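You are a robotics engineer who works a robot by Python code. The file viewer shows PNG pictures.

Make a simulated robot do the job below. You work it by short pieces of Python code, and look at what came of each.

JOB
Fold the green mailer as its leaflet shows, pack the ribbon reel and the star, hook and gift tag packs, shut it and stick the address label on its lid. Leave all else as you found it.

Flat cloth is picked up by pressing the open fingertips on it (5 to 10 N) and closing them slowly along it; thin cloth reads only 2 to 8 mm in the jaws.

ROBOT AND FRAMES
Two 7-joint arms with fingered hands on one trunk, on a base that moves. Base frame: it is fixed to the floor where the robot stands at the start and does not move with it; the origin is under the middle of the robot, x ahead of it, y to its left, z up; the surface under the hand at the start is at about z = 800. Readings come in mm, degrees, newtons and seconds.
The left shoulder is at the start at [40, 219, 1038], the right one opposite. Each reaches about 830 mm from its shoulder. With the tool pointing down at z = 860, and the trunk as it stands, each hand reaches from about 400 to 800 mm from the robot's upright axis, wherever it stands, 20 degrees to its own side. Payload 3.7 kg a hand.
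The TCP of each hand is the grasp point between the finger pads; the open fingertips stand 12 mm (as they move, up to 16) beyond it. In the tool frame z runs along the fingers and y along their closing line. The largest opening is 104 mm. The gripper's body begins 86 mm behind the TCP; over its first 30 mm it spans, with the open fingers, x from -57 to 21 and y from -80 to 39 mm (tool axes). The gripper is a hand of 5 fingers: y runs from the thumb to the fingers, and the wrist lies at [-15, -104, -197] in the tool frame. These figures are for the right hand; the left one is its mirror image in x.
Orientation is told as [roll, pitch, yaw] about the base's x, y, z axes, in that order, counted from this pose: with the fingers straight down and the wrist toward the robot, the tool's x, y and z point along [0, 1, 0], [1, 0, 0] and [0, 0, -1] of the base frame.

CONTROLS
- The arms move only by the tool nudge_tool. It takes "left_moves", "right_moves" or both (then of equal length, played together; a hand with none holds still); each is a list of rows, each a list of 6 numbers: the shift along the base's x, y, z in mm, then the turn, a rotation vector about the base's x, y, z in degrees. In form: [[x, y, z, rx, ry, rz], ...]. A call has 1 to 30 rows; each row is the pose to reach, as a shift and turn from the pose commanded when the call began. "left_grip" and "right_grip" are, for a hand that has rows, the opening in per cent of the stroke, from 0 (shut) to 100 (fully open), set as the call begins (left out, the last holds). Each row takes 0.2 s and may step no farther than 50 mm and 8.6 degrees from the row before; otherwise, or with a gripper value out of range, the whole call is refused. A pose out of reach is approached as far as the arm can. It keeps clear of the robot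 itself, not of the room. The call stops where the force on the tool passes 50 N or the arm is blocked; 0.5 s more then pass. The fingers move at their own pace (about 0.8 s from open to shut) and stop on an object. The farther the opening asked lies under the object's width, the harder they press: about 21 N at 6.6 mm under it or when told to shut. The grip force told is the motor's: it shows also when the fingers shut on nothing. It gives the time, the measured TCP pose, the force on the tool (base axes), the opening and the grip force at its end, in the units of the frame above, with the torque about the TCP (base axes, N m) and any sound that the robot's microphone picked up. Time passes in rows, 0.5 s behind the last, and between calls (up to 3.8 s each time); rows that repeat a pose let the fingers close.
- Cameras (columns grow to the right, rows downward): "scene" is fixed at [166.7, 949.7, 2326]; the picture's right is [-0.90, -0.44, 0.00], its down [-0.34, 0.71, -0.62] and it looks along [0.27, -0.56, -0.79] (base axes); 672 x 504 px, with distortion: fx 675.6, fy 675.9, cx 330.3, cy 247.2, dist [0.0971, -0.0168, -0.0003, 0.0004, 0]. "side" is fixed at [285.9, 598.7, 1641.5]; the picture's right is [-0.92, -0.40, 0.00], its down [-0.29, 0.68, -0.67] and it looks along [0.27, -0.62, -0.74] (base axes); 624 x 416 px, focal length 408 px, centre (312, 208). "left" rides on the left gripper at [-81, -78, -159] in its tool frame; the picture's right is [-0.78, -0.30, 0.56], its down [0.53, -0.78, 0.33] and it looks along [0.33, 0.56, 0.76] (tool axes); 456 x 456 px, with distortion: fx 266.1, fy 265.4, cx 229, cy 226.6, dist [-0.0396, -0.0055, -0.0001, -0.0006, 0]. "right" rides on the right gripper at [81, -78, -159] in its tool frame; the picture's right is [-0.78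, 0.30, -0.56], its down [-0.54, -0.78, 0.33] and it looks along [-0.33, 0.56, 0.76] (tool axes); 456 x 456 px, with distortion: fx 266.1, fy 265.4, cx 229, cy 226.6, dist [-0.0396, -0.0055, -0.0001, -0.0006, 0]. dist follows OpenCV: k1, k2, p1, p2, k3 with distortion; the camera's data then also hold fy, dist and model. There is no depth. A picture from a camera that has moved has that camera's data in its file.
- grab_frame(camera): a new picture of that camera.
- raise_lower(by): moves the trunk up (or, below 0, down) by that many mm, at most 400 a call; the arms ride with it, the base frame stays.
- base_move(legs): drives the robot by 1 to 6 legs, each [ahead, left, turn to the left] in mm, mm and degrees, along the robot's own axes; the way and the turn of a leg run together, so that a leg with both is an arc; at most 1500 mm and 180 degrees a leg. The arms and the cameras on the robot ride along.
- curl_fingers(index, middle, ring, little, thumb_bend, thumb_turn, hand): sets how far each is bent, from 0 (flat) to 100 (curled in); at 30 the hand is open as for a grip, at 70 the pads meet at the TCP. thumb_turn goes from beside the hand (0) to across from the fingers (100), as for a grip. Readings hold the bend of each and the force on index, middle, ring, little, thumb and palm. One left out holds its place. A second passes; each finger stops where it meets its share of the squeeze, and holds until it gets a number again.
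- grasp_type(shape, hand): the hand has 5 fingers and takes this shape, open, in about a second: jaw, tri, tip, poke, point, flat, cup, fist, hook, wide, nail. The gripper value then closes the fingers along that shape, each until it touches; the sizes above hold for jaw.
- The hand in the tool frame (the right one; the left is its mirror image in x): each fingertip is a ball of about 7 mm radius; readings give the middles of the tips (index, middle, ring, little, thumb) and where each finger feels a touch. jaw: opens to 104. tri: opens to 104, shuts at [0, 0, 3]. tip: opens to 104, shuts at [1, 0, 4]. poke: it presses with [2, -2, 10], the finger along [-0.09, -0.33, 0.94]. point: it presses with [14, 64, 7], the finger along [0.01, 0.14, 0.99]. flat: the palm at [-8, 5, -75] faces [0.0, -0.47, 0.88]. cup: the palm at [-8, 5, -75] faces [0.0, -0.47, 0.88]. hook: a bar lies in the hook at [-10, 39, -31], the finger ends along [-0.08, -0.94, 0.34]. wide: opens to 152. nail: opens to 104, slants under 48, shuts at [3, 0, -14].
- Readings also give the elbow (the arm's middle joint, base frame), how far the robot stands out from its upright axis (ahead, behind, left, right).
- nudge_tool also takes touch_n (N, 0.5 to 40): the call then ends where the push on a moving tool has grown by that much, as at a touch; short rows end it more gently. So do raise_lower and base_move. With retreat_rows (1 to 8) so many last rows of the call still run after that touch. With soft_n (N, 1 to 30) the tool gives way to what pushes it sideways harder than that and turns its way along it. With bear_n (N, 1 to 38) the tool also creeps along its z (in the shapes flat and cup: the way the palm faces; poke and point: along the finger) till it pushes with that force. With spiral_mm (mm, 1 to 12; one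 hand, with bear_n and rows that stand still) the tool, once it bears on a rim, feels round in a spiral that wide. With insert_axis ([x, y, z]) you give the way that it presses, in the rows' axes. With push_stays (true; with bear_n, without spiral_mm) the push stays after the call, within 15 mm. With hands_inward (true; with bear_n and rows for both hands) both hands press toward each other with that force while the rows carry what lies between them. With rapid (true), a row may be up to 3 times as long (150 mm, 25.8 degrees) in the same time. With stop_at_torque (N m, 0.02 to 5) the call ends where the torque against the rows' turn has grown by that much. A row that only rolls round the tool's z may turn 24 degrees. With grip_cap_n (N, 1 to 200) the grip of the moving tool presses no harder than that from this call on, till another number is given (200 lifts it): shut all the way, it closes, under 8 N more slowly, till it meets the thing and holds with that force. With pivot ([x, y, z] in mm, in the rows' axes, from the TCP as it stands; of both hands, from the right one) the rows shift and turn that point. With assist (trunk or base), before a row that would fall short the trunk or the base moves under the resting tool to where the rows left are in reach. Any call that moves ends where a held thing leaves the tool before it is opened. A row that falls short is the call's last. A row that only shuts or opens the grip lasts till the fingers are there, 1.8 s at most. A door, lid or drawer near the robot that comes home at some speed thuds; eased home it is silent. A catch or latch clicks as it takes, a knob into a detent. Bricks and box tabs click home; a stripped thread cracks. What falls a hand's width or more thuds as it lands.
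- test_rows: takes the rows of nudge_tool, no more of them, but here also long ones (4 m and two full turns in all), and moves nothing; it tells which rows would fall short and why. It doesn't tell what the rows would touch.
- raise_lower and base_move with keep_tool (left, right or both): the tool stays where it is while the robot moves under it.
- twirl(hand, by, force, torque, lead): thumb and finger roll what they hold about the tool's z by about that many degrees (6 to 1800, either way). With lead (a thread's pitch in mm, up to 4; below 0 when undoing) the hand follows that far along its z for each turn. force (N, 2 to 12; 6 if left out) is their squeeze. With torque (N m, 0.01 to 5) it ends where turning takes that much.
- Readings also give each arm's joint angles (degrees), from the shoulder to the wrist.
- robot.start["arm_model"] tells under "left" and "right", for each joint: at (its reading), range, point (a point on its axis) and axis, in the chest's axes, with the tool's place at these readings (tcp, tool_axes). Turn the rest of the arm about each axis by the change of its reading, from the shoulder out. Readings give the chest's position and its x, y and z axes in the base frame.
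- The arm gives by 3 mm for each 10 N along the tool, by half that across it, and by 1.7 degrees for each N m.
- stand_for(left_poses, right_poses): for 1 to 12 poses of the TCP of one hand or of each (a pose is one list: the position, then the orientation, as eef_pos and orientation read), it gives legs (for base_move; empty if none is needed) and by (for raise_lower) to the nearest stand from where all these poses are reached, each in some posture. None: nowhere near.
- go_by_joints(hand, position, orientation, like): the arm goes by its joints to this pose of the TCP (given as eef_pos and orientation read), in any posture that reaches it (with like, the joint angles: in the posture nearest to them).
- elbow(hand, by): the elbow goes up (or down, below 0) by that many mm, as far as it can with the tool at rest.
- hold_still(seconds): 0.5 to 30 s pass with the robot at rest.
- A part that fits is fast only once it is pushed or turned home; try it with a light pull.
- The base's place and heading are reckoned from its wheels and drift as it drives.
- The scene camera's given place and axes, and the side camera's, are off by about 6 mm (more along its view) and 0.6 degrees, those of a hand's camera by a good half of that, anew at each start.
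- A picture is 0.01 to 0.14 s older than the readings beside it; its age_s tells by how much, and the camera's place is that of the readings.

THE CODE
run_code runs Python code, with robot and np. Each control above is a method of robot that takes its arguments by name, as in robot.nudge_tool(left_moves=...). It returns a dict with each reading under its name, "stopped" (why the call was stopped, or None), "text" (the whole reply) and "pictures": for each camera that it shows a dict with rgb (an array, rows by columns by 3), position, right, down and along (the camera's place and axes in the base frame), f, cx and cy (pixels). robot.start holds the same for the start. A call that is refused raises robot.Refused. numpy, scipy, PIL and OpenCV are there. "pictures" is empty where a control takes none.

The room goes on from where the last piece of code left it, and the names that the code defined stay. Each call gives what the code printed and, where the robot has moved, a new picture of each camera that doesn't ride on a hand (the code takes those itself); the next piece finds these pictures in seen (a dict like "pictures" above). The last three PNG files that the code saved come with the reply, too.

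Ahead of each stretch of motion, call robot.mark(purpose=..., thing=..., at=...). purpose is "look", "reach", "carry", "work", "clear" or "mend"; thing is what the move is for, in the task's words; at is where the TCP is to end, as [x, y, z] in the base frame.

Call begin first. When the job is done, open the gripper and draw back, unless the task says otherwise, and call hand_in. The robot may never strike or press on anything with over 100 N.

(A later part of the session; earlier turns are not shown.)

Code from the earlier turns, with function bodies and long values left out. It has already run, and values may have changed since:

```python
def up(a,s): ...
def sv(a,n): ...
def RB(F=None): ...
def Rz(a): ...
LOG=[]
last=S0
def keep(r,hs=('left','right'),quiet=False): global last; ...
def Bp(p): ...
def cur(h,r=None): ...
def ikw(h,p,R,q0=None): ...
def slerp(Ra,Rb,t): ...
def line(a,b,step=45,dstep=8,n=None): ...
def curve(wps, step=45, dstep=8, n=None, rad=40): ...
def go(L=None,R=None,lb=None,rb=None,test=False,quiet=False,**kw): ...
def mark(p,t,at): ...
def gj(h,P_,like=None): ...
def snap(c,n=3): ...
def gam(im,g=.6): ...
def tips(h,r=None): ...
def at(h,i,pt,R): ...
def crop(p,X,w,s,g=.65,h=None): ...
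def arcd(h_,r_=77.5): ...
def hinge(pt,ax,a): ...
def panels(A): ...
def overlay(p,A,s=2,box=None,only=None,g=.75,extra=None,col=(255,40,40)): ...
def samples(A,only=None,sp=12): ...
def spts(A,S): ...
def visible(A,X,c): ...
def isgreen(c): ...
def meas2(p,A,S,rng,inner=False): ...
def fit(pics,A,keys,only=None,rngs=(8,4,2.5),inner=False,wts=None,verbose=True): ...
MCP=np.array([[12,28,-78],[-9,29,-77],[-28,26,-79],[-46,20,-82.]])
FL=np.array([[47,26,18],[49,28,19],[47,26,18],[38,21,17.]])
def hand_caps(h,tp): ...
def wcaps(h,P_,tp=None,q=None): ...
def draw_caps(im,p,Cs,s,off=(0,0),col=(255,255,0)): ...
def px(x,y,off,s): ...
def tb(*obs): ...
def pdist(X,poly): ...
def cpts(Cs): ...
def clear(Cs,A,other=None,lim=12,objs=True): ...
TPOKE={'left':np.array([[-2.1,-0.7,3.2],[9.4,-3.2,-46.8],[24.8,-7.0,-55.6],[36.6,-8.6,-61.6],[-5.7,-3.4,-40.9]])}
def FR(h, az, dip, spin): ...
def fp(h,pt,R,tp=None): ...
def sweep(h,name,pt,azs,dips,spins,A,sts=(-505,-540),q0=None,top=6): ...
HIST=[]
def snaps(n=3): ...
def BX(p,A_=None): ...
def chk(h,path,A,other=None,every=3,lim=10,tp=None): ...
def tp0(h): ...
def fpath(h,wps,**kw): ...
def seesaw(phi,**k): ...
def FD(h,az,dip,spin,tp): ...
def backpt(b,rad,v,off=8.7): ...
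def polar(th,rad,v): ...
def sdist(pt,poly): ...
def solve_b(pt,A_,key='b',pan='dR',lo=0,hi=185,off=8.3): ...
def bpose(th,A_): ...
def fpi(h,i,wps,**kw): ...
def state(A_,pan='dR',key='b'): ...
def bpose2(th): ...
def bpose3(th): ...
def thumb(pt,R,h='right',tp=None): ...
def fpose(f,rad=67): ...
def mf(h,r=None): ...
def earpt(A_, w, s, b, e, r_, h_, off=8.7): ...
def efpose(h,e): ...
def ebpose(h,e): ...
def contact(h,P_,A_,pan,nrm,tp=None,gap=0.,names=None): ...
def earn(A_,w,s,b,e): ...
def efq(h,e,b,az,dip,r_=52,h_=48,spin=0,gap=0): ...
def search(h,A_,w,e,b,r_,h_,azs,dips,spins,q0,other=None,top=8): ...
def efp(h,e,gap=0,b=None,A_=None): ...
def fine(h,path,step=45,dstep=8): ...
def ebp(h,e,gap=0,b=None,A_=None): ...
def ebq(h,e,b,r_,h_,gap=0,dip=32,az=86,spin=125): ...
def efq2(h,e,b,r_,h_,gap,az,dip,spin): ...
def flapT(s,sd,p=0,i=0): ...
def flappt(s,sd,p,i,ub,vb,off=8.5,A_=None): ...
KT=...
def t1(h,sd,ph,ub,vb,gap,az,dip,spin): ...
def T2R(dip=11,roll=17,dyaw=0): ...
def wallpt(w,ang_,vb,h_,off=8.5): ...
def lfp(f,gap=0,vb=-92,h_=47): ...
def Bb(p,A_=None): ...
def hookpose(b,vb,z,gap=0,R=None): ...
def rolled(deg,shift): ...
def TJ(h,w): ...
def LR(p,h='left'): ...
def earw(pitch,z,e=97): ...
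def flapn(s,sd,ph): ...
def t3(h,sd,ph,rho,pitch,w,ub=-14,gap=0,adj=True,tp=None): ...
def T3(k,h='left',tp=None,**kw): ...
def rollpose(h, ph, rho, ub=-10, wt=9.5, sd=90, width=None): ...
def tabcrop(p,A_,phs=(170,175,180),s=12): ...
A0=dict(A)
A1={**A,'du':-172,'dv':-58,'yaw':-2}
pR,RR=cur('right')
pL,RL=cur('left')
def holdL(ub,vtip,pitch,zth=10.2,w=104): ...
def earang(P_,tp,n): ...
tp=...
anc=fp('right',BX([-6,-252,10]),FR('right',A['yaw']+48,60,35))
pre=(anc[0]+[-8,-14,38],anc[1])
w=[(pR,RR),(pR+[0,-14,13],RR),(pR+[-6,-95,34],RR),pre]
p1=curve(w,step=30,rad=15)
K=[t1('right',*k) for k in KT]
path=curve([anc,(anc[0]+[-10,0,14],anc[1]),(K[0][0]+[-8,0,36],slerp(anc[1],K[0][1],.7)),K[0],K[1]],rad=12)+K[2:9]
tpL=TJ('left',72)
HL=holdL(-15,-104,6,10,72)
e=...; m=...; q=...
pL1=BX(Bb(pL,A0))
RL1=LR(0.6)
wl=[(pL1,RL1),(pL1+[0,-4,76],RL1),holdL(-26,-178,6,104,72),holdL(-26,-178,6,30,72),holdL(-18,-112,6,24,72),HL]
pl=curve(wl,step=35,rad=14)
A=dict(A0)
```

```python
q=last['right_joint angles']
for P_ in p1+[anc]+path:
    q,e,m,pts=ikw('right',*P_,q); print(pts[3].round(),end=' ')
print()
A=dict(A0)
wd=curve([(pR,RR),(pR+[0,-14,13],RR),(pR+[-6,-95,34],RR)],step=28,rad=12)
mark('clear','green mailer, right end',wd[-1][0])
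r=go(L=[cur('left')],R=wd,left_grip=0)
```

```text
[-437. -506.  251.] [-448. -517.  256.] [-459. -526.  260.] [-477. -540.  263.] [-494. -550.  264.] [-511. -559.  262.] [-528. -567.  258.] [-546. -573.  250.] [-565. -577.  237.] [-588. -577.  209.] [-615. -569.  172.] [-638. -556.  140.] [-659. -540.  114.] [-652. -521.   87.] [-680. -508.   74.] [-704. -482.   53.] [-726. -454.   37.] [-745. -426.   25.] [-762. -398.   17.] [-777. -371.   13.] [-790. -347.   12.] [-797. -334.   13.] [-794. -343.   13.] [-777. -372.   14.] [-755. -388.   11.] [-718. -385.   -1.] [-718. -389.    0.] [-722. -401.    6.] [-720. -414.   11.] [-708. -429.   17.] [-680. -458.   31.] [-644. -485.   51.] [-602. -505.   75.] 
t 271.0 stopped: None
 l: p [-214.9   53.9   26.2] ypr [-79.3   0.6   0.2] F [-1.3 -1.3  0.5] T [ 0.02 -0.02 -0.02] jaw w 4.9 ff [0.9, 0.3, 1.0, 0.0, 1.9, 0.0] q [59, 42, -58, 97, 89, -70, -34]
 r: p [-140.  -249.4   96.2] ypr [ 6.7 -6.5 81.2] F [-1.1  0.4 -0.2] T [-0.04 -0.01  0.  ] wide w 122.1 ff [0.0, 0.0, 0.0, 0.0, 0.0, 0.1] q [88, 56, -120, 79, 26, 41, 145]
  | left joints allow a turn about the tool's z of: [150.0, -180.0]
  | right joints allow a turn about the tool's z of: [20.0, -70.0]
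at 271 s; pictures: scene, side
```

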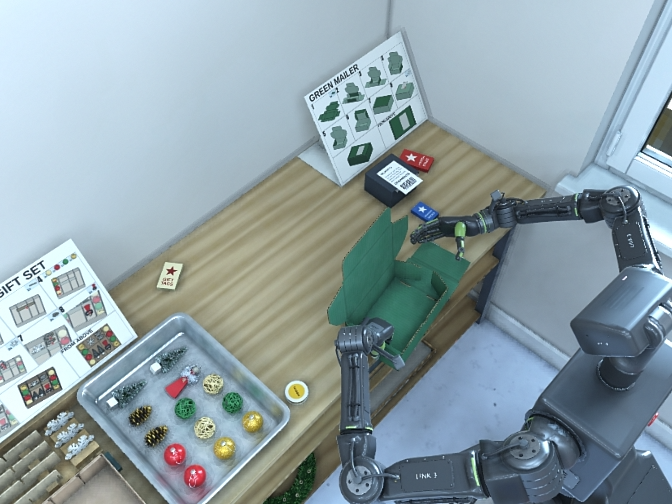

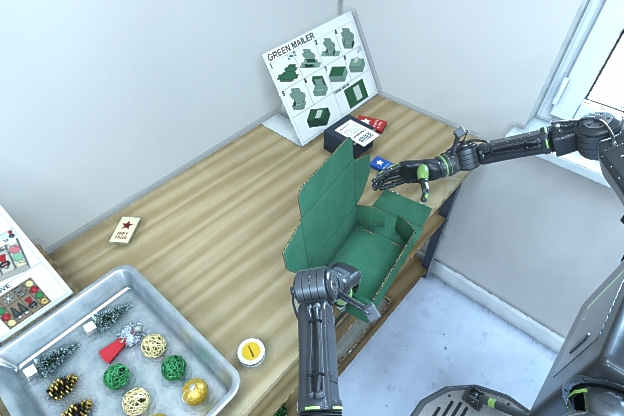

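```python
print(last['text'])
Z=snaps(3)
B=fit([Z['side'],Z['scene'],Z['right']],A,['du','dv','yaw','b','l','dR','efR','ebR','sR'])
sv(np.hstack([overlay(Z['side'],B,3,(250,130,470,380)),overlay(Z['scene'],B,3,(300,180,520,430))]),'a.png')
sv(np.hstack([gam(up(Z['left']['rgb'],2),.7),overlay(Z['right'],B,2)]),'b.png')
```

```text
t: 271.0
left_eef_pos: [406.5, 148.6, 826.2]
left_orientation: [0.2, -0.6, -97.3]
left_ft_force: [-1.6, -0.8, 0.5]
left_ft_torque: [0.01, -0.02, -0.02]
left_gripper_width: 4.9
left_gripper_force: 14.4
left_shape: jaw
left_bend: [69.0, 68.0, 69.0, 69.0, 67.0, 100.0]
left_finger forces: [0.9, 0.3, 1.0, 0.0, 1.9, 0.0]
left_fingertips: [[-5.7, 7.8, 4.4], [10.9, 9.6, 4.1], [28.0, 9.2, 1.3], [42.1, 10.8, -12.8], [-0.3, -13.5, 3.3]]
left_touch: [[-5.3, 2.5, 3.4], -, [27.9, 2.9, 0.8], -, [0.6, -7.4, 2.7]]
left_joint angles: [59.4, 42.0, -58.5, 97.1, 88.9, -69.8, -34.0]
left_elbow: [296.3, 507.7, 971.4]
right_eef_pos: [383.9, -162.9, 896.2]
right_orientation: [81.2, 6.5, -11.3]
right_ft_force: [-0.9, 0.7, -0.2]
right_ft_torque: [-0.04, 0.0, 0.0]
right_gripper_width: 122.1
right_gripper_force: 0.0
right_shape: wide
right_bend: [25.0, 25.0, 23.0, 22.0, 0.0, 99.0]
right_finger forces: [0.0, 0.0, 0.0, 0.0, 0.0, 0.1]
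right_fingertips: [[6.3, 68.4, -2.6], [-11.2, 69.0, -2.2], [-26.9, 69.6, -6.0], [-42.9, 62.7, -22.8], [0.2, -68.5, -4.0]]
right_joint angles: [88.4, 56.1, -119.9, 79.1, 26.1, 41.0, 144.8]
right_elbow: [-10.4, -330.4, 1073.7]
left joints allow a turn about the tool's z of: [150.0, -180.0]
right joints allow a turn about the tool's z of: [20.0, -70.0]
trunk travel left (down, up): [-326.0, 145.0]
robot x, y, heading: [-83.5, 190.6, -18.4]
stands out: [639.0, 386.0, 496.0, 545.0]
chest position: [-80.6, 189.7, 1088.3]
chest axes: [[0.9494, -0.3139, -0.0019], [0.3139, 0.9494, 0.0009], [0.0016, -0.0014, 1.0]]
fit {'du': (-181.6, 0.5), 'dv': (-54.0, 0.3), 'yaw': (8.9, 0.1), 'b': (82.2, 0.7), 'l': (2.0, 0.9), 'dR': (6.7, 0.9), 'efR': (58.0, 9.0), 'ebR': (63.0, 2.9), 'sR': (1.3, 0.3)} n [107, 100, 71] med 0.51
at 271 s; pictures: a.png, b.png
```

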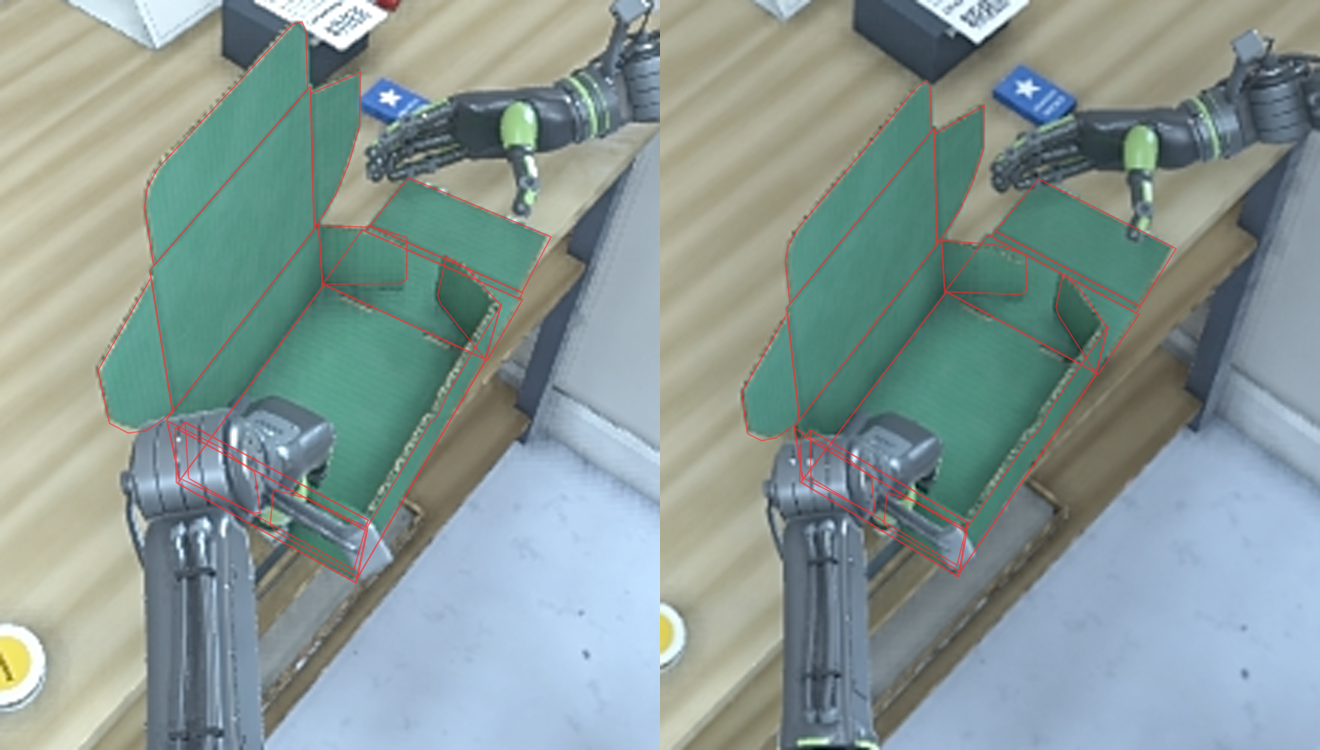

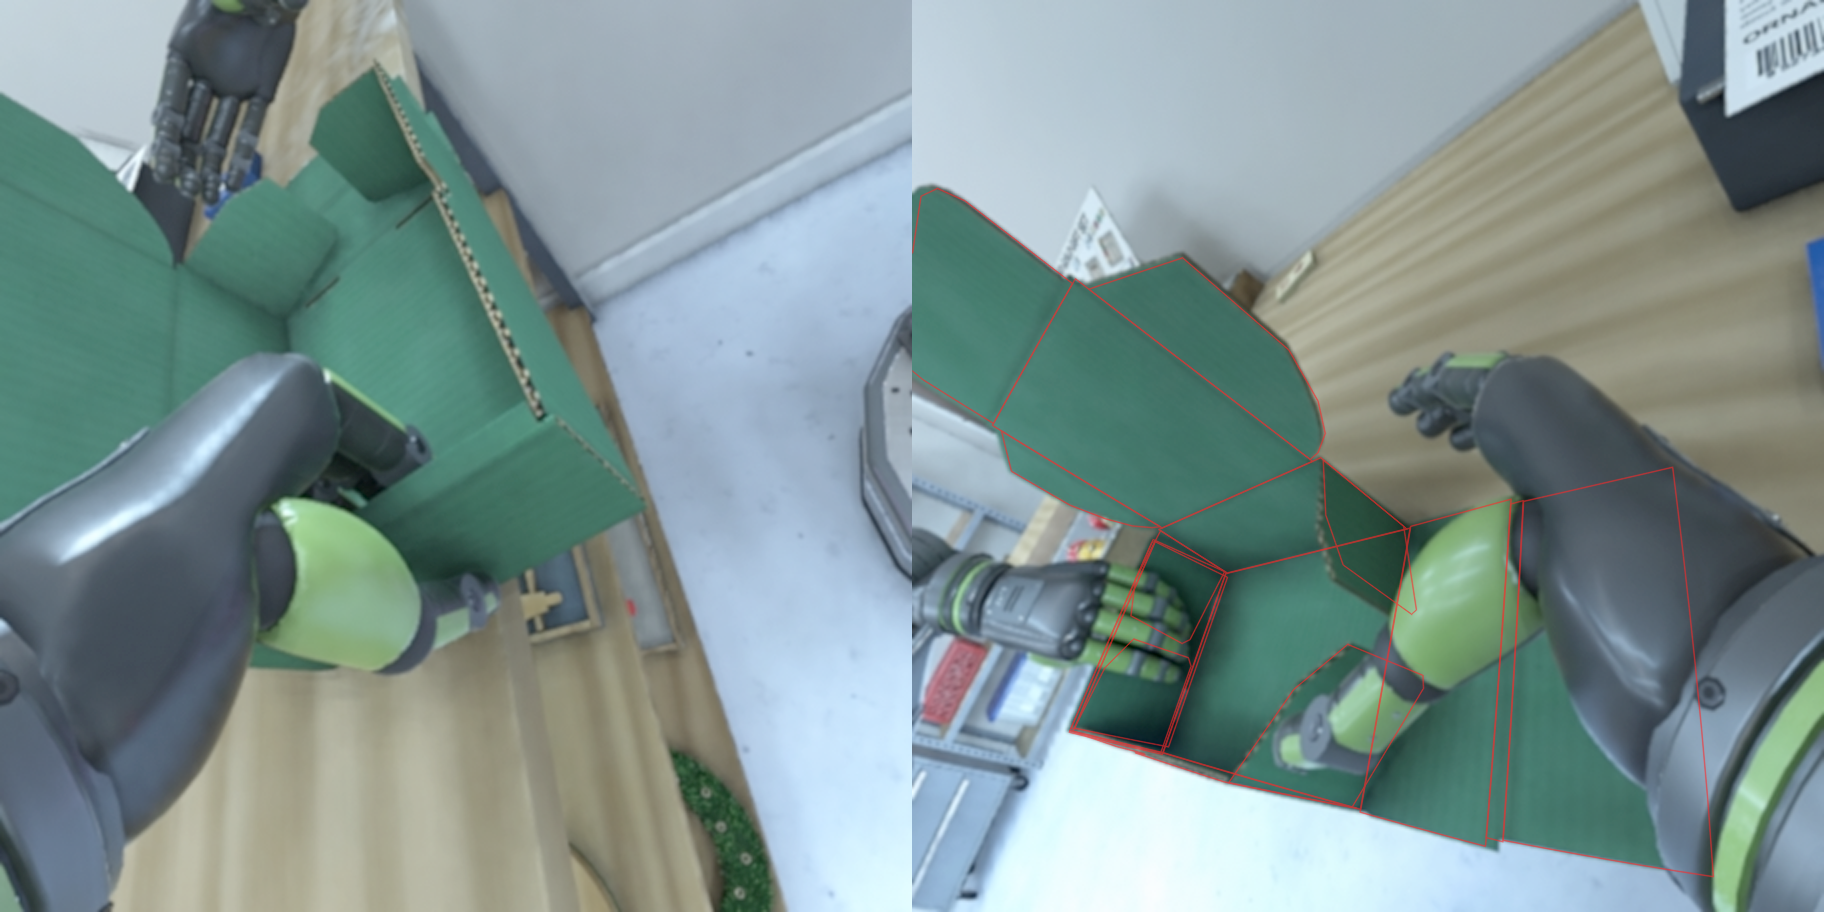

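```python
Zo=HIST[-2][1]
a=crop(Zo['right'],BX([0,113,10],A0),110,7);b=crop(Z['right'],BX([0,113,10],B),110,7)
sv(np.hstack([a,b]),'a.png')
for r in LOG[-8:]: print(round(r['t'],1),r['left_gripper_width'],r['left_gripper_force'],r['left_finger forces'],r['left_fingertips'],r.get('left_touch'),[k for k in r if 'sound' in k or 'heard' in k])
```

```text
259.6 49.2 0.1 [1.2, 0.6, 0.0, 0.0, 0.0, 0.1] [[-5.5, 33.6, 4.5], [10.1, 33.9, 4.1], [27.8, 32.4, 0.4], [42.4, 32.1, -12.2], [0.1, -28.9, 3.6]] [[-6.2, 27.7, 7.0], [10.8, 27.7, 7.1], None, None, None] []
260.6 42.3 5.0 [1.1, 0.8, 0.5, 0.0, 0.3, 0.0] [[-5.5, 30.3, 3.1], [10.9, 30.4, 4.5], [27.6, 28.4, -0.4], [43.9, 29.4, -11.9], [-0.7, -24.0, 3.0]] [[-6.0, 25.2, 6.7], [10.2, 26.8, 6.8], [27.9, 23.6, 3.3], None, None] []
263.4 21.4 0.1 [0.7, 0.4, 0.0, 0.8, 0.0, 0.0] [[-6.2, 18.1, 2.4], [10.9, 19.5, 3.7], [26.5, 21.2, 0.3], [43.3, 16.5, -11.7], [0.2, -14.8, 3.2]] [[-6.2, 12.1, 4.5], [11.2, 11.7, 4.2], None, [43.1, 11.0, -10.3], None] []
265.2 13.2 21.1 [8.0, 3.9, 1.4, 0.3, 14.9, 0.2] [[-6.3, 13.5, 3.3], [11.0, 14.9, 2.7], [26.3, 15.9, 0.1], [41.4, 16.5, -13.2], [0.1, -4.6, 1.7]] [[-6.1, 9.4, 3.2], [11.2, 9.7, 3.9], [27.1, 10.4, -1.2], None, [-0.1, 0.9, 1.0]] []
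266.2 13.2 20.7 [8.9, 4.6, 1.9, 0.4, 15.5, 0.0] [[-6.3, 13.5, 3.3], [11.0, 14.9, 2.7], [26.3, 15.9, 0.1], [41.4, 16.5, -13.2], [0.1, -4.6, 1.7]] [[-6.0, 10.5, 3.4], [10.4, 9.7, 2.4], [26.7, 11.0, -1.1], [42.7, 10.8, -12.8], [-0.6, 0.8, 0.7]] []
268.3 18.2 0.1 [0.7, 0.5, 0.2, 0.0, 0.1, 0.0] [[-5.7, 16.1, 2.5], [12.3, 17.1, 3.4], [26.9, 16.7, -1.3], [42.2, 19.6, -13.2], [1.1, -9.3, 1.5]] [[-6.0, 9.9, 2.8], [11.6, 9.6, 3.4], None, None, None] []
269.7 33.3 0.1 [0.0, 0.1, 0.0, 0.0, 0.0, 0.0] [[-6.0, 23.6, 3.0], [10.9, 23.7, 3.2], [28.1, 24.0, 0.0], [42.9, 26.4, -13.2], [0.6, -26.1, 3.2]] None []
271.0 4.9 14.4 [0.9, 0.3, 1.0, 0.0, 1.9, 0.0] [[-5.7, 7.8, 4.4], [10.9, 9.6, 4.1], [28.0, 9.2, 1.3], [42.1, 10.8, -12.8], [-0.3, -13.5, 3.3]] [[-5.3, 2.5, 3.4], None, [27.9, 2.9, 0.8], None, [0.6, -7.4, 2.7]] []
at 271 s; pictures: a.png
```

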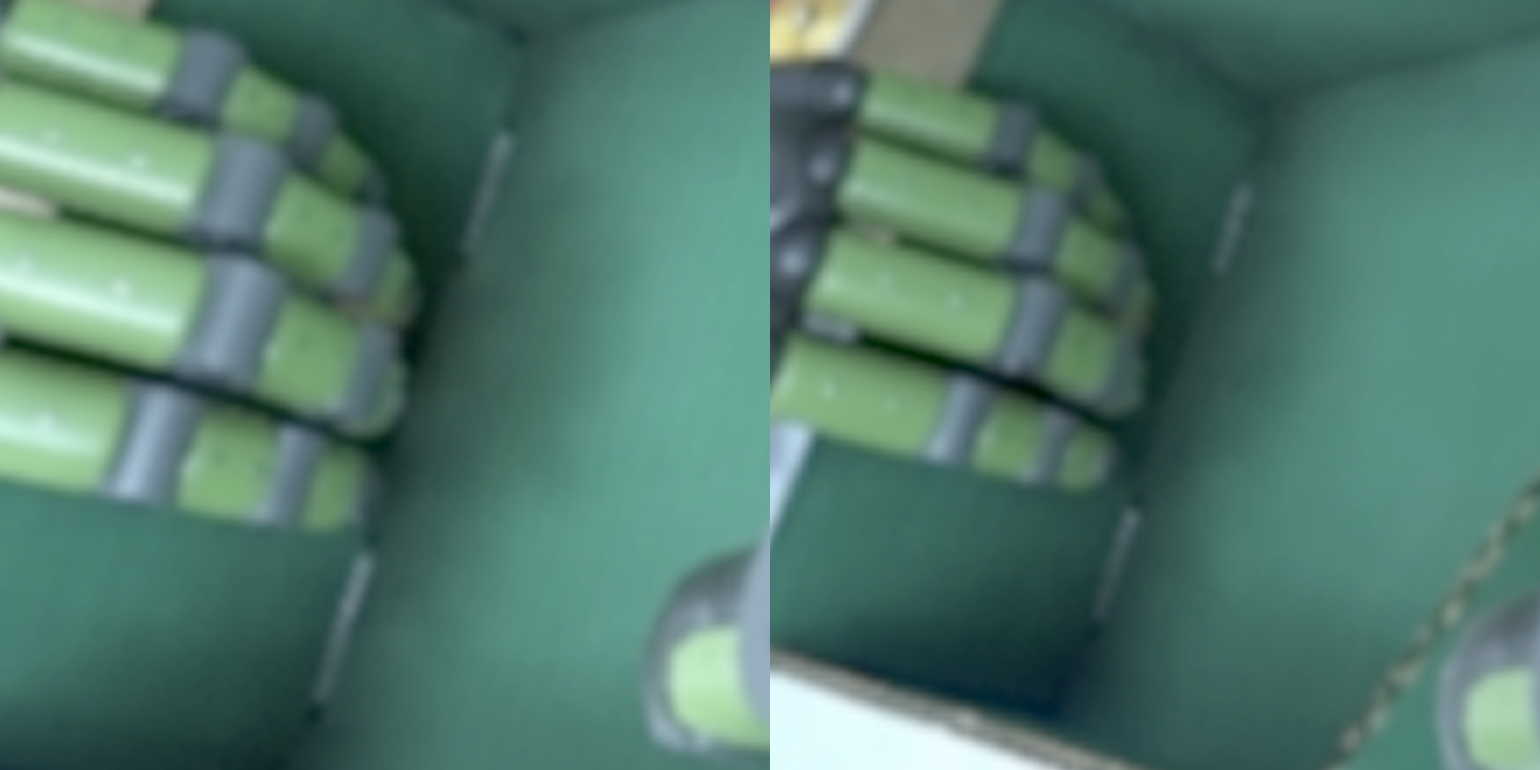

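```python
A0={**B,'sR':0}; A1={**A0,'du':-173,'dv':-56,'yaw':-2}
pL,RL=cur('left')
tL=(BX(Bb(pL,A0),A1),Rz(A1['yaw']-A0['yaw'])@RL)
A=dict(A1)
anc=fp('right',BX([-4,-252,10]),FR('right',A['yaw']+50,66,30))
pre=(anc[0]+[-3,-6,24],anc[1])
pr=curve([cur('right'),(pre[0]+[4,-4,40],slerp(cur('right')[1],pre[1],.8)),pre],rad=20)
pl=line(cur('left'),tL,n=7)
print(len(pr),go(L=pl,R=pr,test=True))
print(clear(wcaps('right',anc,TPOKE['right']),A))
chk('right',pr,A,every=2,lim=10,tp=TPOKE['right'])
```

```text
10 every row is in reach
left fingertips at the last pose, as now bent (base frame): [[429.0, 136.0, 823.0], [445.0, 130.0, 823.0], [461.0, 124.0, 826.0], [474.0, 118.0, 841.0], [442.0, 155.0, 824.0]]
right fingertips at the last pose, as now bent (base frame): [[365.0, -214.0, 883.0], [368.0, -231.0, 878.0], [368.0, -247.0, 878.0], [354.0, -266.0, 881.0], [260.0, -206.0, 796.0]]
{'i3-iR': 0.3, 'i3-table': 3.0, 't2-iR': 6.1, 't3-iR': 7.9, 't2-table': 9.7, 't3-table': 11.5}
r 0 [-146. -258.   94.] e0 m28 [85, 60, -112, 82, 17, 35, 144] {}
r 2 [-157. -276.   89.] e0 m37 [84, 66, -109, 91, 12, 26, 135] {}
r 4 [-168. -294.   84.] e0 m44 [81, 72, -103, 99, 9, 16, 122] {}
r 6 [-179. -311.   78.] e0 m38 [68, 77, -90, 106, 17, 7, 98] {}
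r 8 [-187. -319.   56.] e0 m33 [20, 74, -40, 111, 30, -2, 62] {}
r 9 [-189. -317.   36.] e0 m32 [6, 67, -25, 112, 23, -5, 55] {}
at 271 s; pictures: scene, side
```

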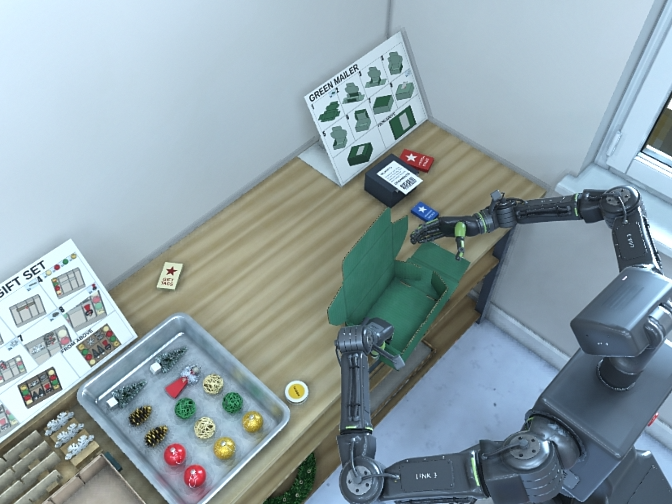

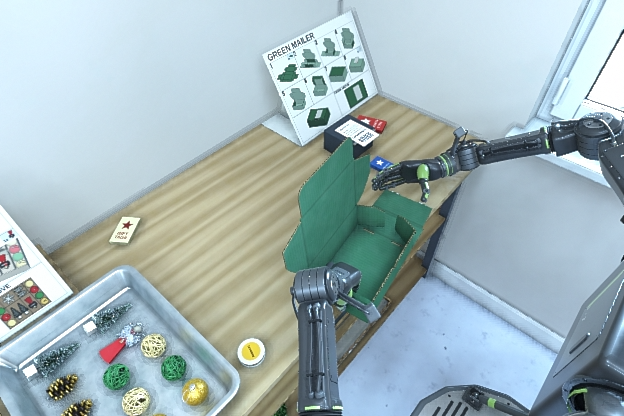

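```python
mark('work','green mailer: turn it so the right flap overhangs',tL[0])
keep(robot.grasp_type(shape='poke',hand='right'),quiet=True)
r=go(L=line(cur('left'),tL,n=8),R=pr)
print(last['right_fingertips'])
Z=snaps(3)
B=fit([Z['side'],Z['scene']],A,['du','dv','yaw','b','l','dR','efR','ebR','sR'])
sv(np.hstack([overlay(Z['side'],B,3,(250,130,470,380)),overlay(Z['scene'],B,3,(300,180,520,430))]),'a.png')
sv(np.hstack([overlay(Z['left'],B,2),overlay(Z['right'],B,2)]),'b.png')
```

```text
t 275.4 stopped: None
 l: p [-184.2   56.4   26.4] ypr [-89.9   0.7   0.1] F [-0.5 -0.1  0.7] T [-0.03  0.01  0.02] jaw w 3.5 ff [11.9, 4.7, 2.1, 0.1, 18.7, 0.0] q [63, 36, -58, 83, 95, -77, -51]
 r: p [-191.5 -318.1   36.6] ypr [10.6 39.1 20.3] F [ 0.7  1.1 -0.1] T [-0.01  0.01  0.01] poke w 0.0 ff [0.1, 0.0, 0.0, 0.0, 0.1, 0.0] q [4, 67, -24, 113, 18, -5, 59]
  | left joints allow a turn about the tool's z of: [120.0, -210.0]
  | right joints allow a turn about the tool's z of: [110.0, -290.0]
[[2.0, -0.1, 2.9], [-8.4, -3.0, -46.5], [-24.8, -7.3, -54.4], [-36.9, -8.4, -61.9], [5.3, -2.9, -41.1]]
fit {'du': (-166.7, 0.7), 'dv': (-44.8, 0.7), 'yaw': (-1.7, 0.3), 'b': (99.8, 1.4), 'l': (-24.3, 2.1), 'dR': (-10.4, 2.8), 'efR': (48.6, 2.3), 'ebR': (62.5, 9.0), 'sR': (4.9, 0.8)} n [67, 58] med 0.9
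at 275 s; pictures: scene, side, a.png, b.png
```

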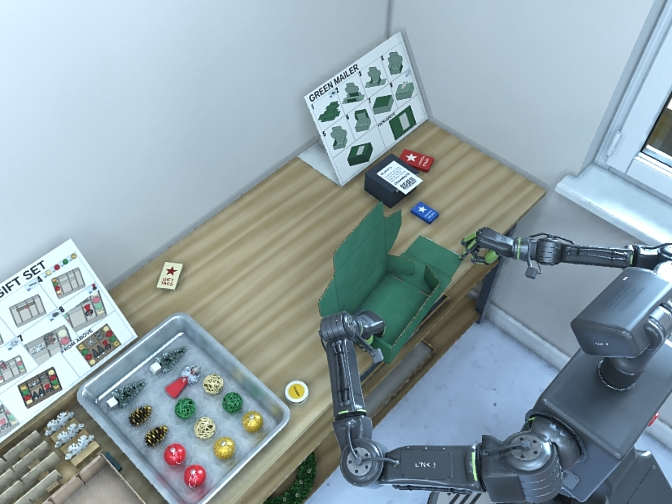

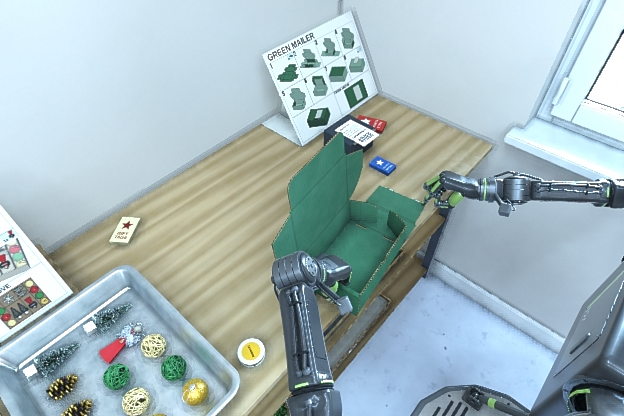

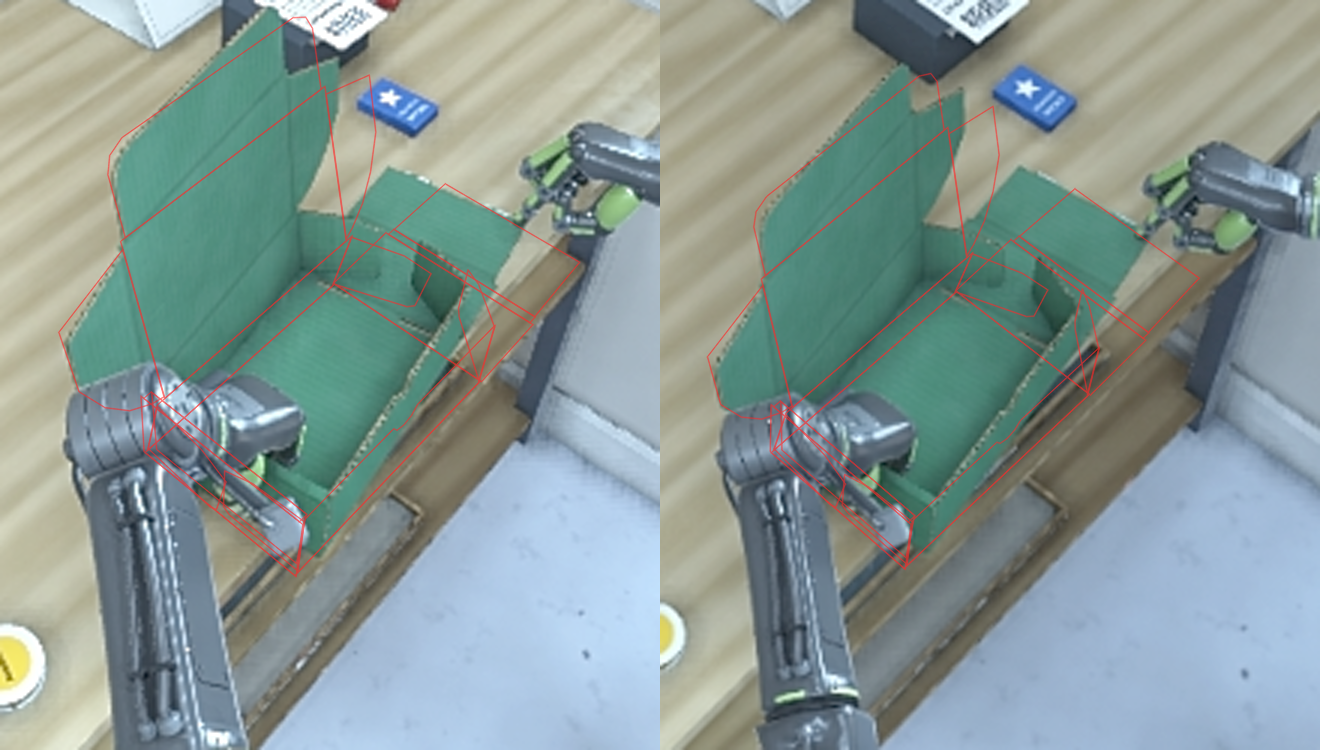

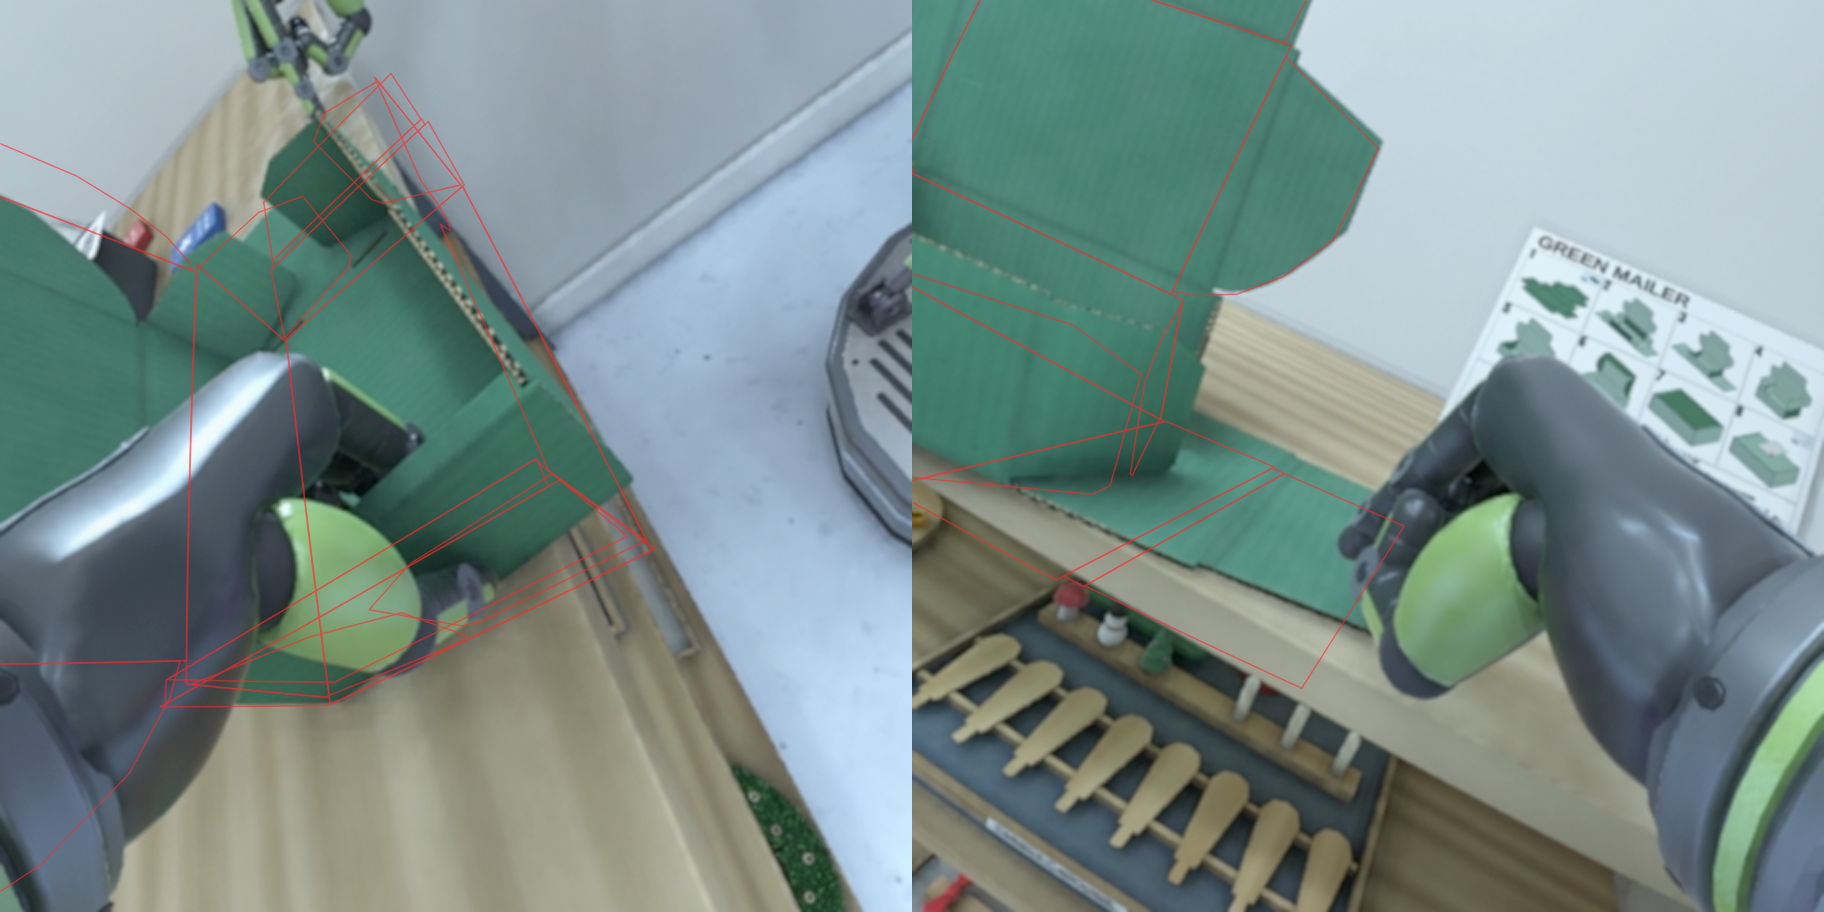

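```python
best=None
for y0 in (7,10,13):
    S={**A0,'yaw':y0}; c=np.array([-184.2,56.4,0])-Rz(y0)@np.array([-16.5,115,0]); S.update(du=c[0],dv=c[1])
    B=fit([Z['side'],Z['scene']],S,['du','dv','yaw'])
B=fit([Z['side'],Z['scene'],Z['right']],B,['du','dv','yaw','b','l','dR','efR','ebR'])
sv(np.hstack([overlay(Z['side'],B,3,(250,130,470,380)),overlay(Z['scene'],B,3,(300,180,520,430))]),'a.png')
sv(np.hstack([overlay(Z['left'],B,2),overlay(Z['right'],B,2)]),'b.png')
print(last['left_fingertips'],last.get('left_touch'))
```

```text
fit {'du': (-152.8, 0.2), 'dv': (-55.2, 0.4), 'yaw': (8.0, 0.1)} n [107, 98] med 0.38
fit {'du': (-152.8, 0.2), 'dv': (-55.2, 0.4), 'yaw': (8.0, 0.1)} n [107, 99] med 0.44
fit {'du': (-152.8, 0.2), 'dv': (-55.2, 0.4), 'yaw': (8.0, 0.1)} n [106, 100] med 0.38
fit {'du': (-152.9, 0.3), 'dv': (-54.6, 0.4), 'yaw': (8.1, 0.1), 'b': (82.4, 0.9), 'l': (1.6, 1.2), 'dR': (8.8, 1.0), 'efR': (59.6, 1.0), 'ebR': (71.0, 2.9)} n [107, 100, 40] med 0.27
[[-5.8, 7.8, 3.9], [11.0, 6.9, 2.4], [26.9, 5.2, -0.3], [41.9, 2.8, -13.8], [-2.0, -10.9, 2.8]] [[-6.9, 4.0, 3.6], [9.7, 1.1, 3.1], [27.1, -1.2, -0.2], None, [0.0, -6.9, 1.5]]
at 275 s; pictures: a.png, b.png
```

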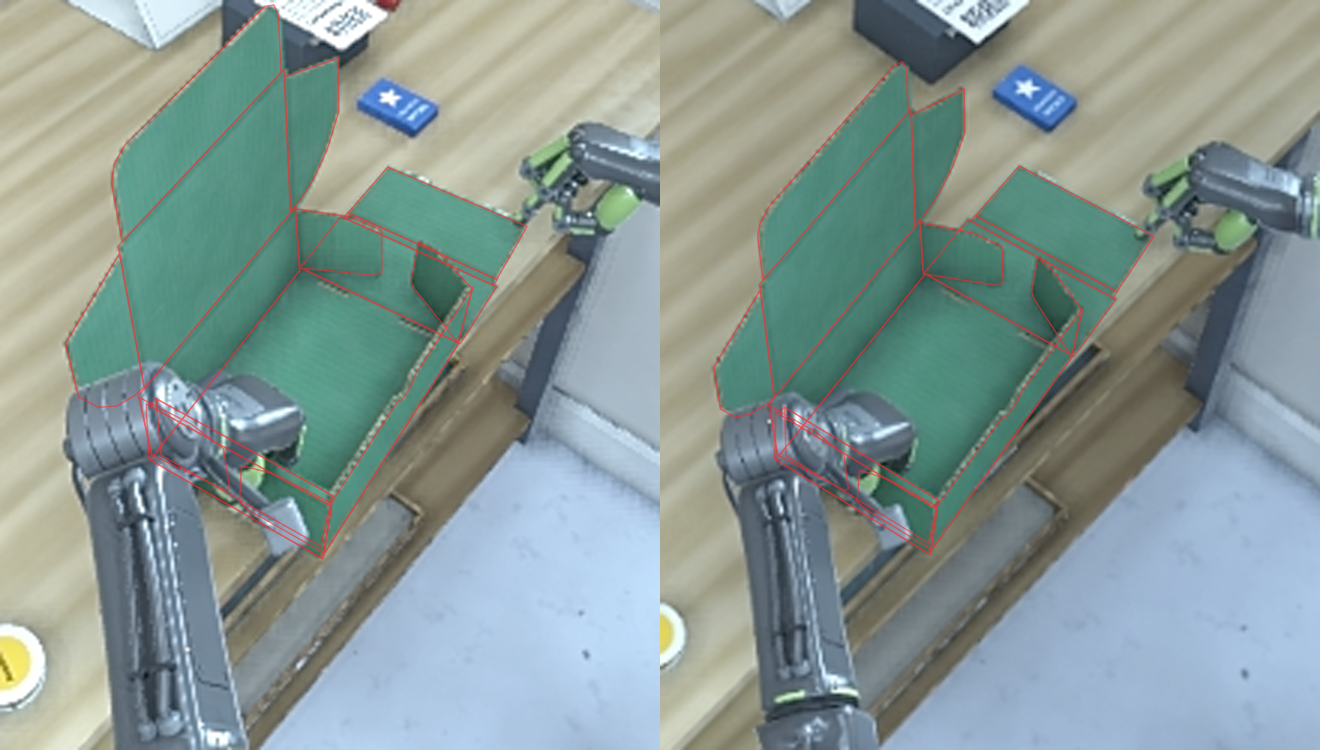

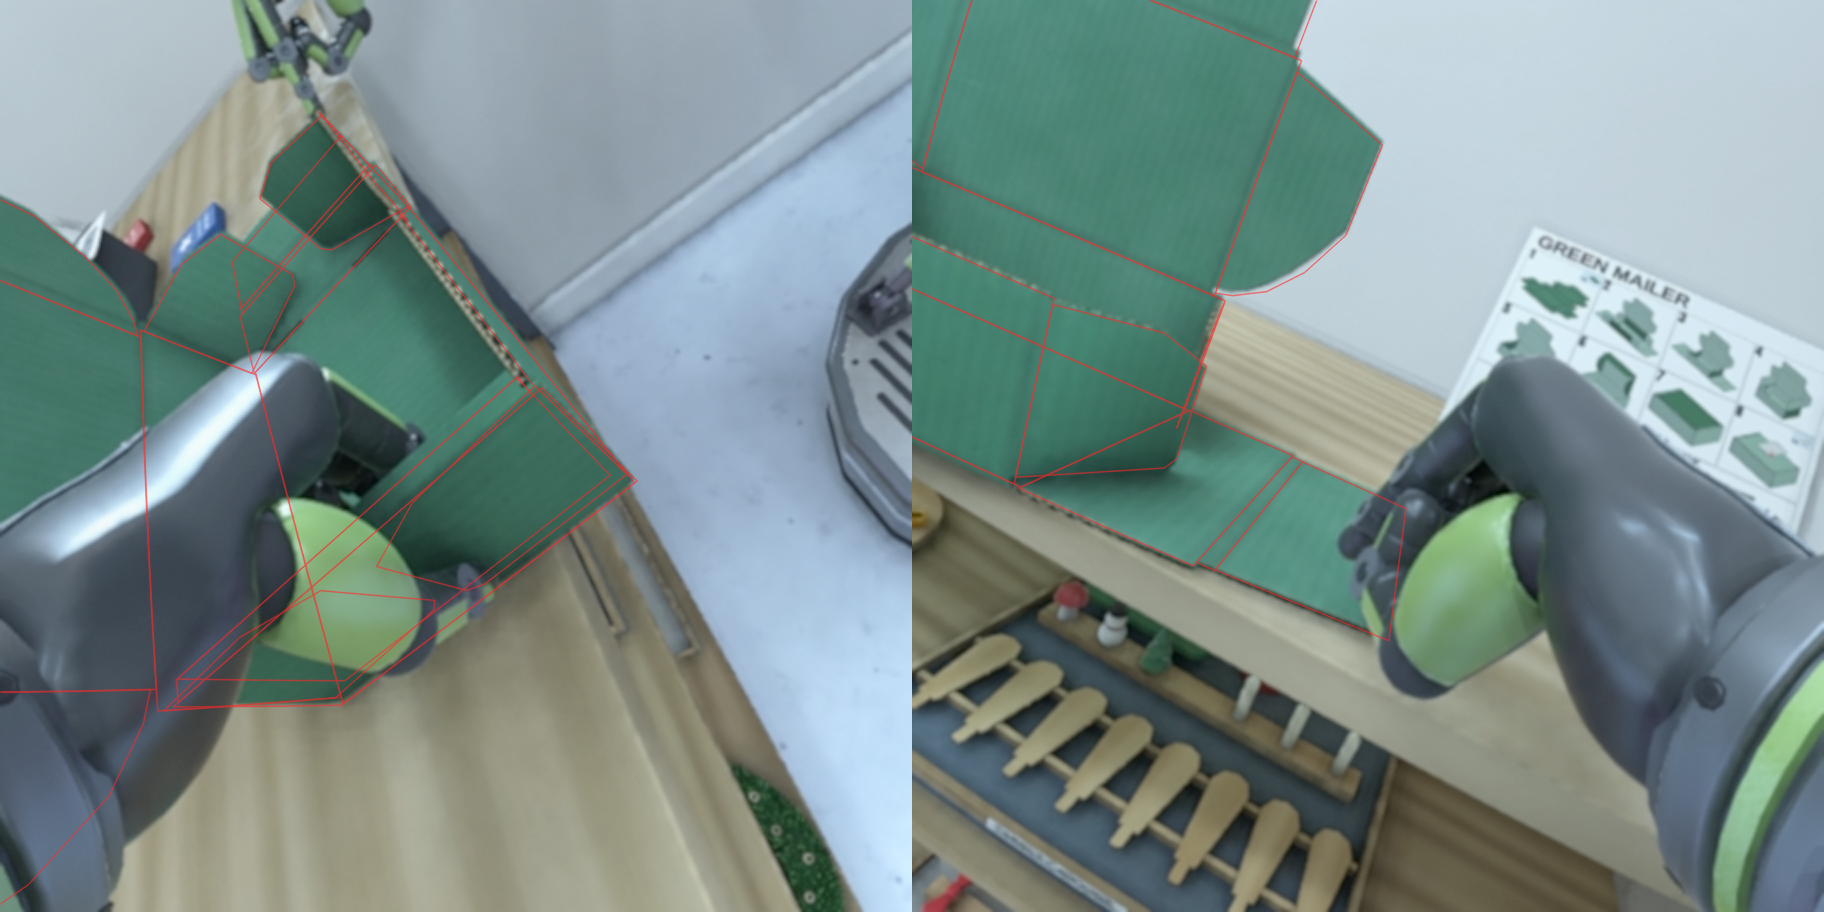

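```python
for r in LOG[:34]:
    print(round(r['t'],1),r['left_shape'],np.round(Bp(r['left_eef_pos'])),np.round(np.array(r['left_ft_force'])@RB(),1),r['right_shape'],np.round(Bp(r['right_eef_pos'])),np.round(np.array(r['right_ft_force'])@RB(),1),r['right_finger forces'])
```

```text
2.1 jaw [ 43. 192. 254.] [ 0.2  0.9 -0.3] jaw [ -51. -194.  198.] [-0.1  0.1  0.4] [0.0, 0.0, 0.0, 0.1, 0.0, 0.0]
3.4 jaw [ 43. 191. 309.] [ 0.5  0.2 -0.2] jaw [ -51. -193.  253.] [ 0.7 -0.2 -0.3] [0.0, 0.0, 0.0, 0.0, 0.0, 0.1]
9.7 jaw [ 42. 192. 309.] [0.1 0.  0.1] jaw [-116.  -69.  110.] [ 0.3 -0.1  0. ] [0.0, 0.0, 0.1, 0.0, 0.0, 0.0]
11.3 poke [ 42. 192. 309.] [-0.1  0.2  0. ] jaw [-116.  -69.  110.] [0.  0.  1.1] [0.0, 0.0, 0.0, 0.0, 0.0, 0.0]
12.2 poke [ 42. 192. 309.] [-0.2 -0.2 -0.5] nail [-116.  -69.  110.] [0.6 0.3 0.9] [0.0, 0.0, 0.0, 0.1, 0.1, 0.1]
18.0 poke [ 5. 33. 25.] [ 0.4  0.6 -0.7] nail [-143.  -63.   25.] [ 0.6 -0.1  0.7] [0.0, 0.0, 0.0, 0.0, 0.1, 0.0]
19.3 poke [ 7. 34. 11.] [-0.3  0.7 11.8] nail [-143.  -63.   25.] [-0.7 -0.   0.5] [0.1, 0.0, 0.0, 0.0, 0.1, 0.0]
21.6 poke [ 6. 36. 11.] [-2.4  2.8 11.4] nail [-140.  -65.   -3.] [-0.9  1.   0. ] [0.1, 0.0, 0.0, 0.1, 0.0, 0.1]
23.5 poke [ 8. 34. 11.] [-0.5  1.9 11.5] nail [-129.  -65.   -1.] [-5.  -1.   1.7] [0.0, 0.0, 0.0, 0.0, 5.7, 0.0]
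25.2 poke [ 7. 34. 10.] [ 0.1 -1.8 13.5] nail [-126.  -66.   14.] [-0.8  0.7 -0.3] [0.1, 0.1, 0.0, 0.0, 0.0, 0.1]
28.5 poke [-62. -43.  26.] [0.3 0.4 0.5] nail [ 150. -294.  188.] [ 0.   0.  -0.4] [0.0, 0.0, 0.0, 0.0, 0.0, 0.1]
30.1 poke [-62. -43.  26.] [0.4 0.9 0. ] poke [ 150. -294.  188.] [-0.1 -0.1 -0.2] [0.1, 0.1, 0.0, 0.0, 0.0, 0.0]
34.9 poke [-64. -44.  25.] [ 0.8 -0.1 -0.3] poke [ -38. -350.  188.] [-0.4 -0.4  0.6] [0.0, 0.0, 0.0, 0.0, 0.1, 0.1]
35.9 poke [-63. -44.  13.] [-1.4  0.8  8. ] poke [ -38. -350.  189.] [ 0.4 -0.4  0.3] [0.0, 0.0, 0.0, 0.0, 0.0, 0.1]
38.6 poke [-181. -103.   11.] [ 3.4 -1.2  8.4] poke [ -38. -350.  188.] [-0.8  0.6 -0.2] [0.0, 0.0, 0.1, 0.1, 0.0, 0.0]
42.2 poke [ 57. 198.  13.] [-0.7 -0.2 -0.6] poke [  51. -215.   19.] [-0.3 -0.4  0.5] [0.1, 0.1, 0.1, 0.0, 0.1, 0.0]
43.5 poke [ 55. 198.   9.] [-1.1 -0.2  3.1] poke [  46. -212.   10.] [ 1.1 -0.5  2.9] [3.1, 0.0, 0.1, 0.0, 0.1, 0.0]
45.2 poke [ 21. 139.  10.] [1.6 0.3 3.4] poke [  13. -267.    9.] [-1.7  0.6  2.3] [2.2, 0.0, 0.0, 0.0, 0.1, 0.1]
47.1 poke [-93. 139.   9.] [-0.5  0.3  3.2] poke [-100. -266.    8.] [1.  0.1 3.6] [4.0, 0.0, 0.0, 0.0, 0.1, 0.0]
51.0 poke [-244.  -50.   14.] [-0.   0.7  0.6] poke [  21. -275.   58.] [ 0.1 -0.5  0.6] [0.0, 0.1, 0.0, 0.0, 0.1, 0.0]
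52.7 poke [-249.  -51.    2.] [-0.   0.1  2.7] poke [  21. -275.   58.] [-0.3  0.1  0.4] [0.0, 0.1, 0.0, 0.0, 0.0, 0.0]
54.0 poke [-249.  -51.    1.] [-1.7 -0.3  3.3] poke [  51. -216.   63.] [ 0.5 -0.3 -0.7] [0.0, 0.1, 0.0, 0.0, 0.1, 0.0]
56.1 poke [-168.  -45.   25.] [-0.4  0.8 -0.5] poke [  49. -217.   56.] [ 0.1 -0.4 -0.6] [0.5, 0.0, 0.0, 0.0, 0.0, 0.0]
58.0 poke [-165.  -43.   10.] [-3.   0.8 16.9] poke [  50. -215.   56.] [-0.4 -0.3 -2.4] [2.1, 0.1, 0.1, 0.0, 0.1, 0.1]
60.4 poke [-165.  -43.   10.] [-2.1  2.3 17.9] poke [ -19. -212.  150.] [ 0.7 -1.  -1.1] [1.9, 0.0, 0.0, 0.1, 0.1, 0.0]
62.8 poke [-165.  -43.   10.] [ 0.9  1.  16.4] poke [-166. -211.  161.] [ 0.4 -1.6  1.2] [1.5, 1.6, 0.0, 0.0, 0.1, 0.0]
64.3 poke [-164.  -46.   10.] [-0.2  1.5 15.9] poke [ -96. -213.  172.] [ 0.5 -4.4  1.2] [1.2, 4.3, 0.1, 0.1, 0.0, 0.0]
66.8 poke [-164.  -46.   10.] [ 1.2  1.7 16.3] poke [ -50. -213.  162.] [ 0.4 -1.1 -0.1] [1.0, 0.9, 0.0, 0.0, 0.0, 0.0]
68.8 poke [-166.  -43.    9.] [-0.3  1.4 14.9] poke [ -52. -213.  161.] [ 0.3 -0.4 -0.9] [1.0, 0.6, 0.1, 0.1, 0.0, 0.0]
70.8 poke [-167.  -45.    9.] [-3.8  1.3 14.3] poke [ -51. -212.  162.] [ 0.1 -0.4 -0.6] [0.3, 1.0, 0.1, 0.0, 0.0, 0.0]
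72.8 poke [-167.  -45.    8.] [-5.   0.1 14.5] poke [ -51. -213.  162.] [ 0.5 -0.5 -0.4] [0.5, 0.4, 0.0, 0.0, 0.0, 0.1]
74.1 poke [-167.  -45.    8.] [-4.3 -0.3 14.9] poke [   3. -218.  136.] [ 0.5  0.1 -0.9] [0.3, 0.1, 0.1, 0.0, 0.1, 0.0]
75.3 poke [-232.  -39.    8.] [ 1.7 -0.4  9.6] poke [   4. -218.  135.] [ 0.9  1.1 -0.1] [0.0, 0.0, 0.0, 0.1, 0.2, 0.0]
76.2 flat [-231.  -40.    0.] [-0.7  0.5 -0.3] poke [   6. -218.  134.] [ 0.4 -0.6  0.4] [0.0, 0.5, 0.1, 0.0, 0.0, 0.1]
at 275 s; pictures: none, as the robot has not moved
```

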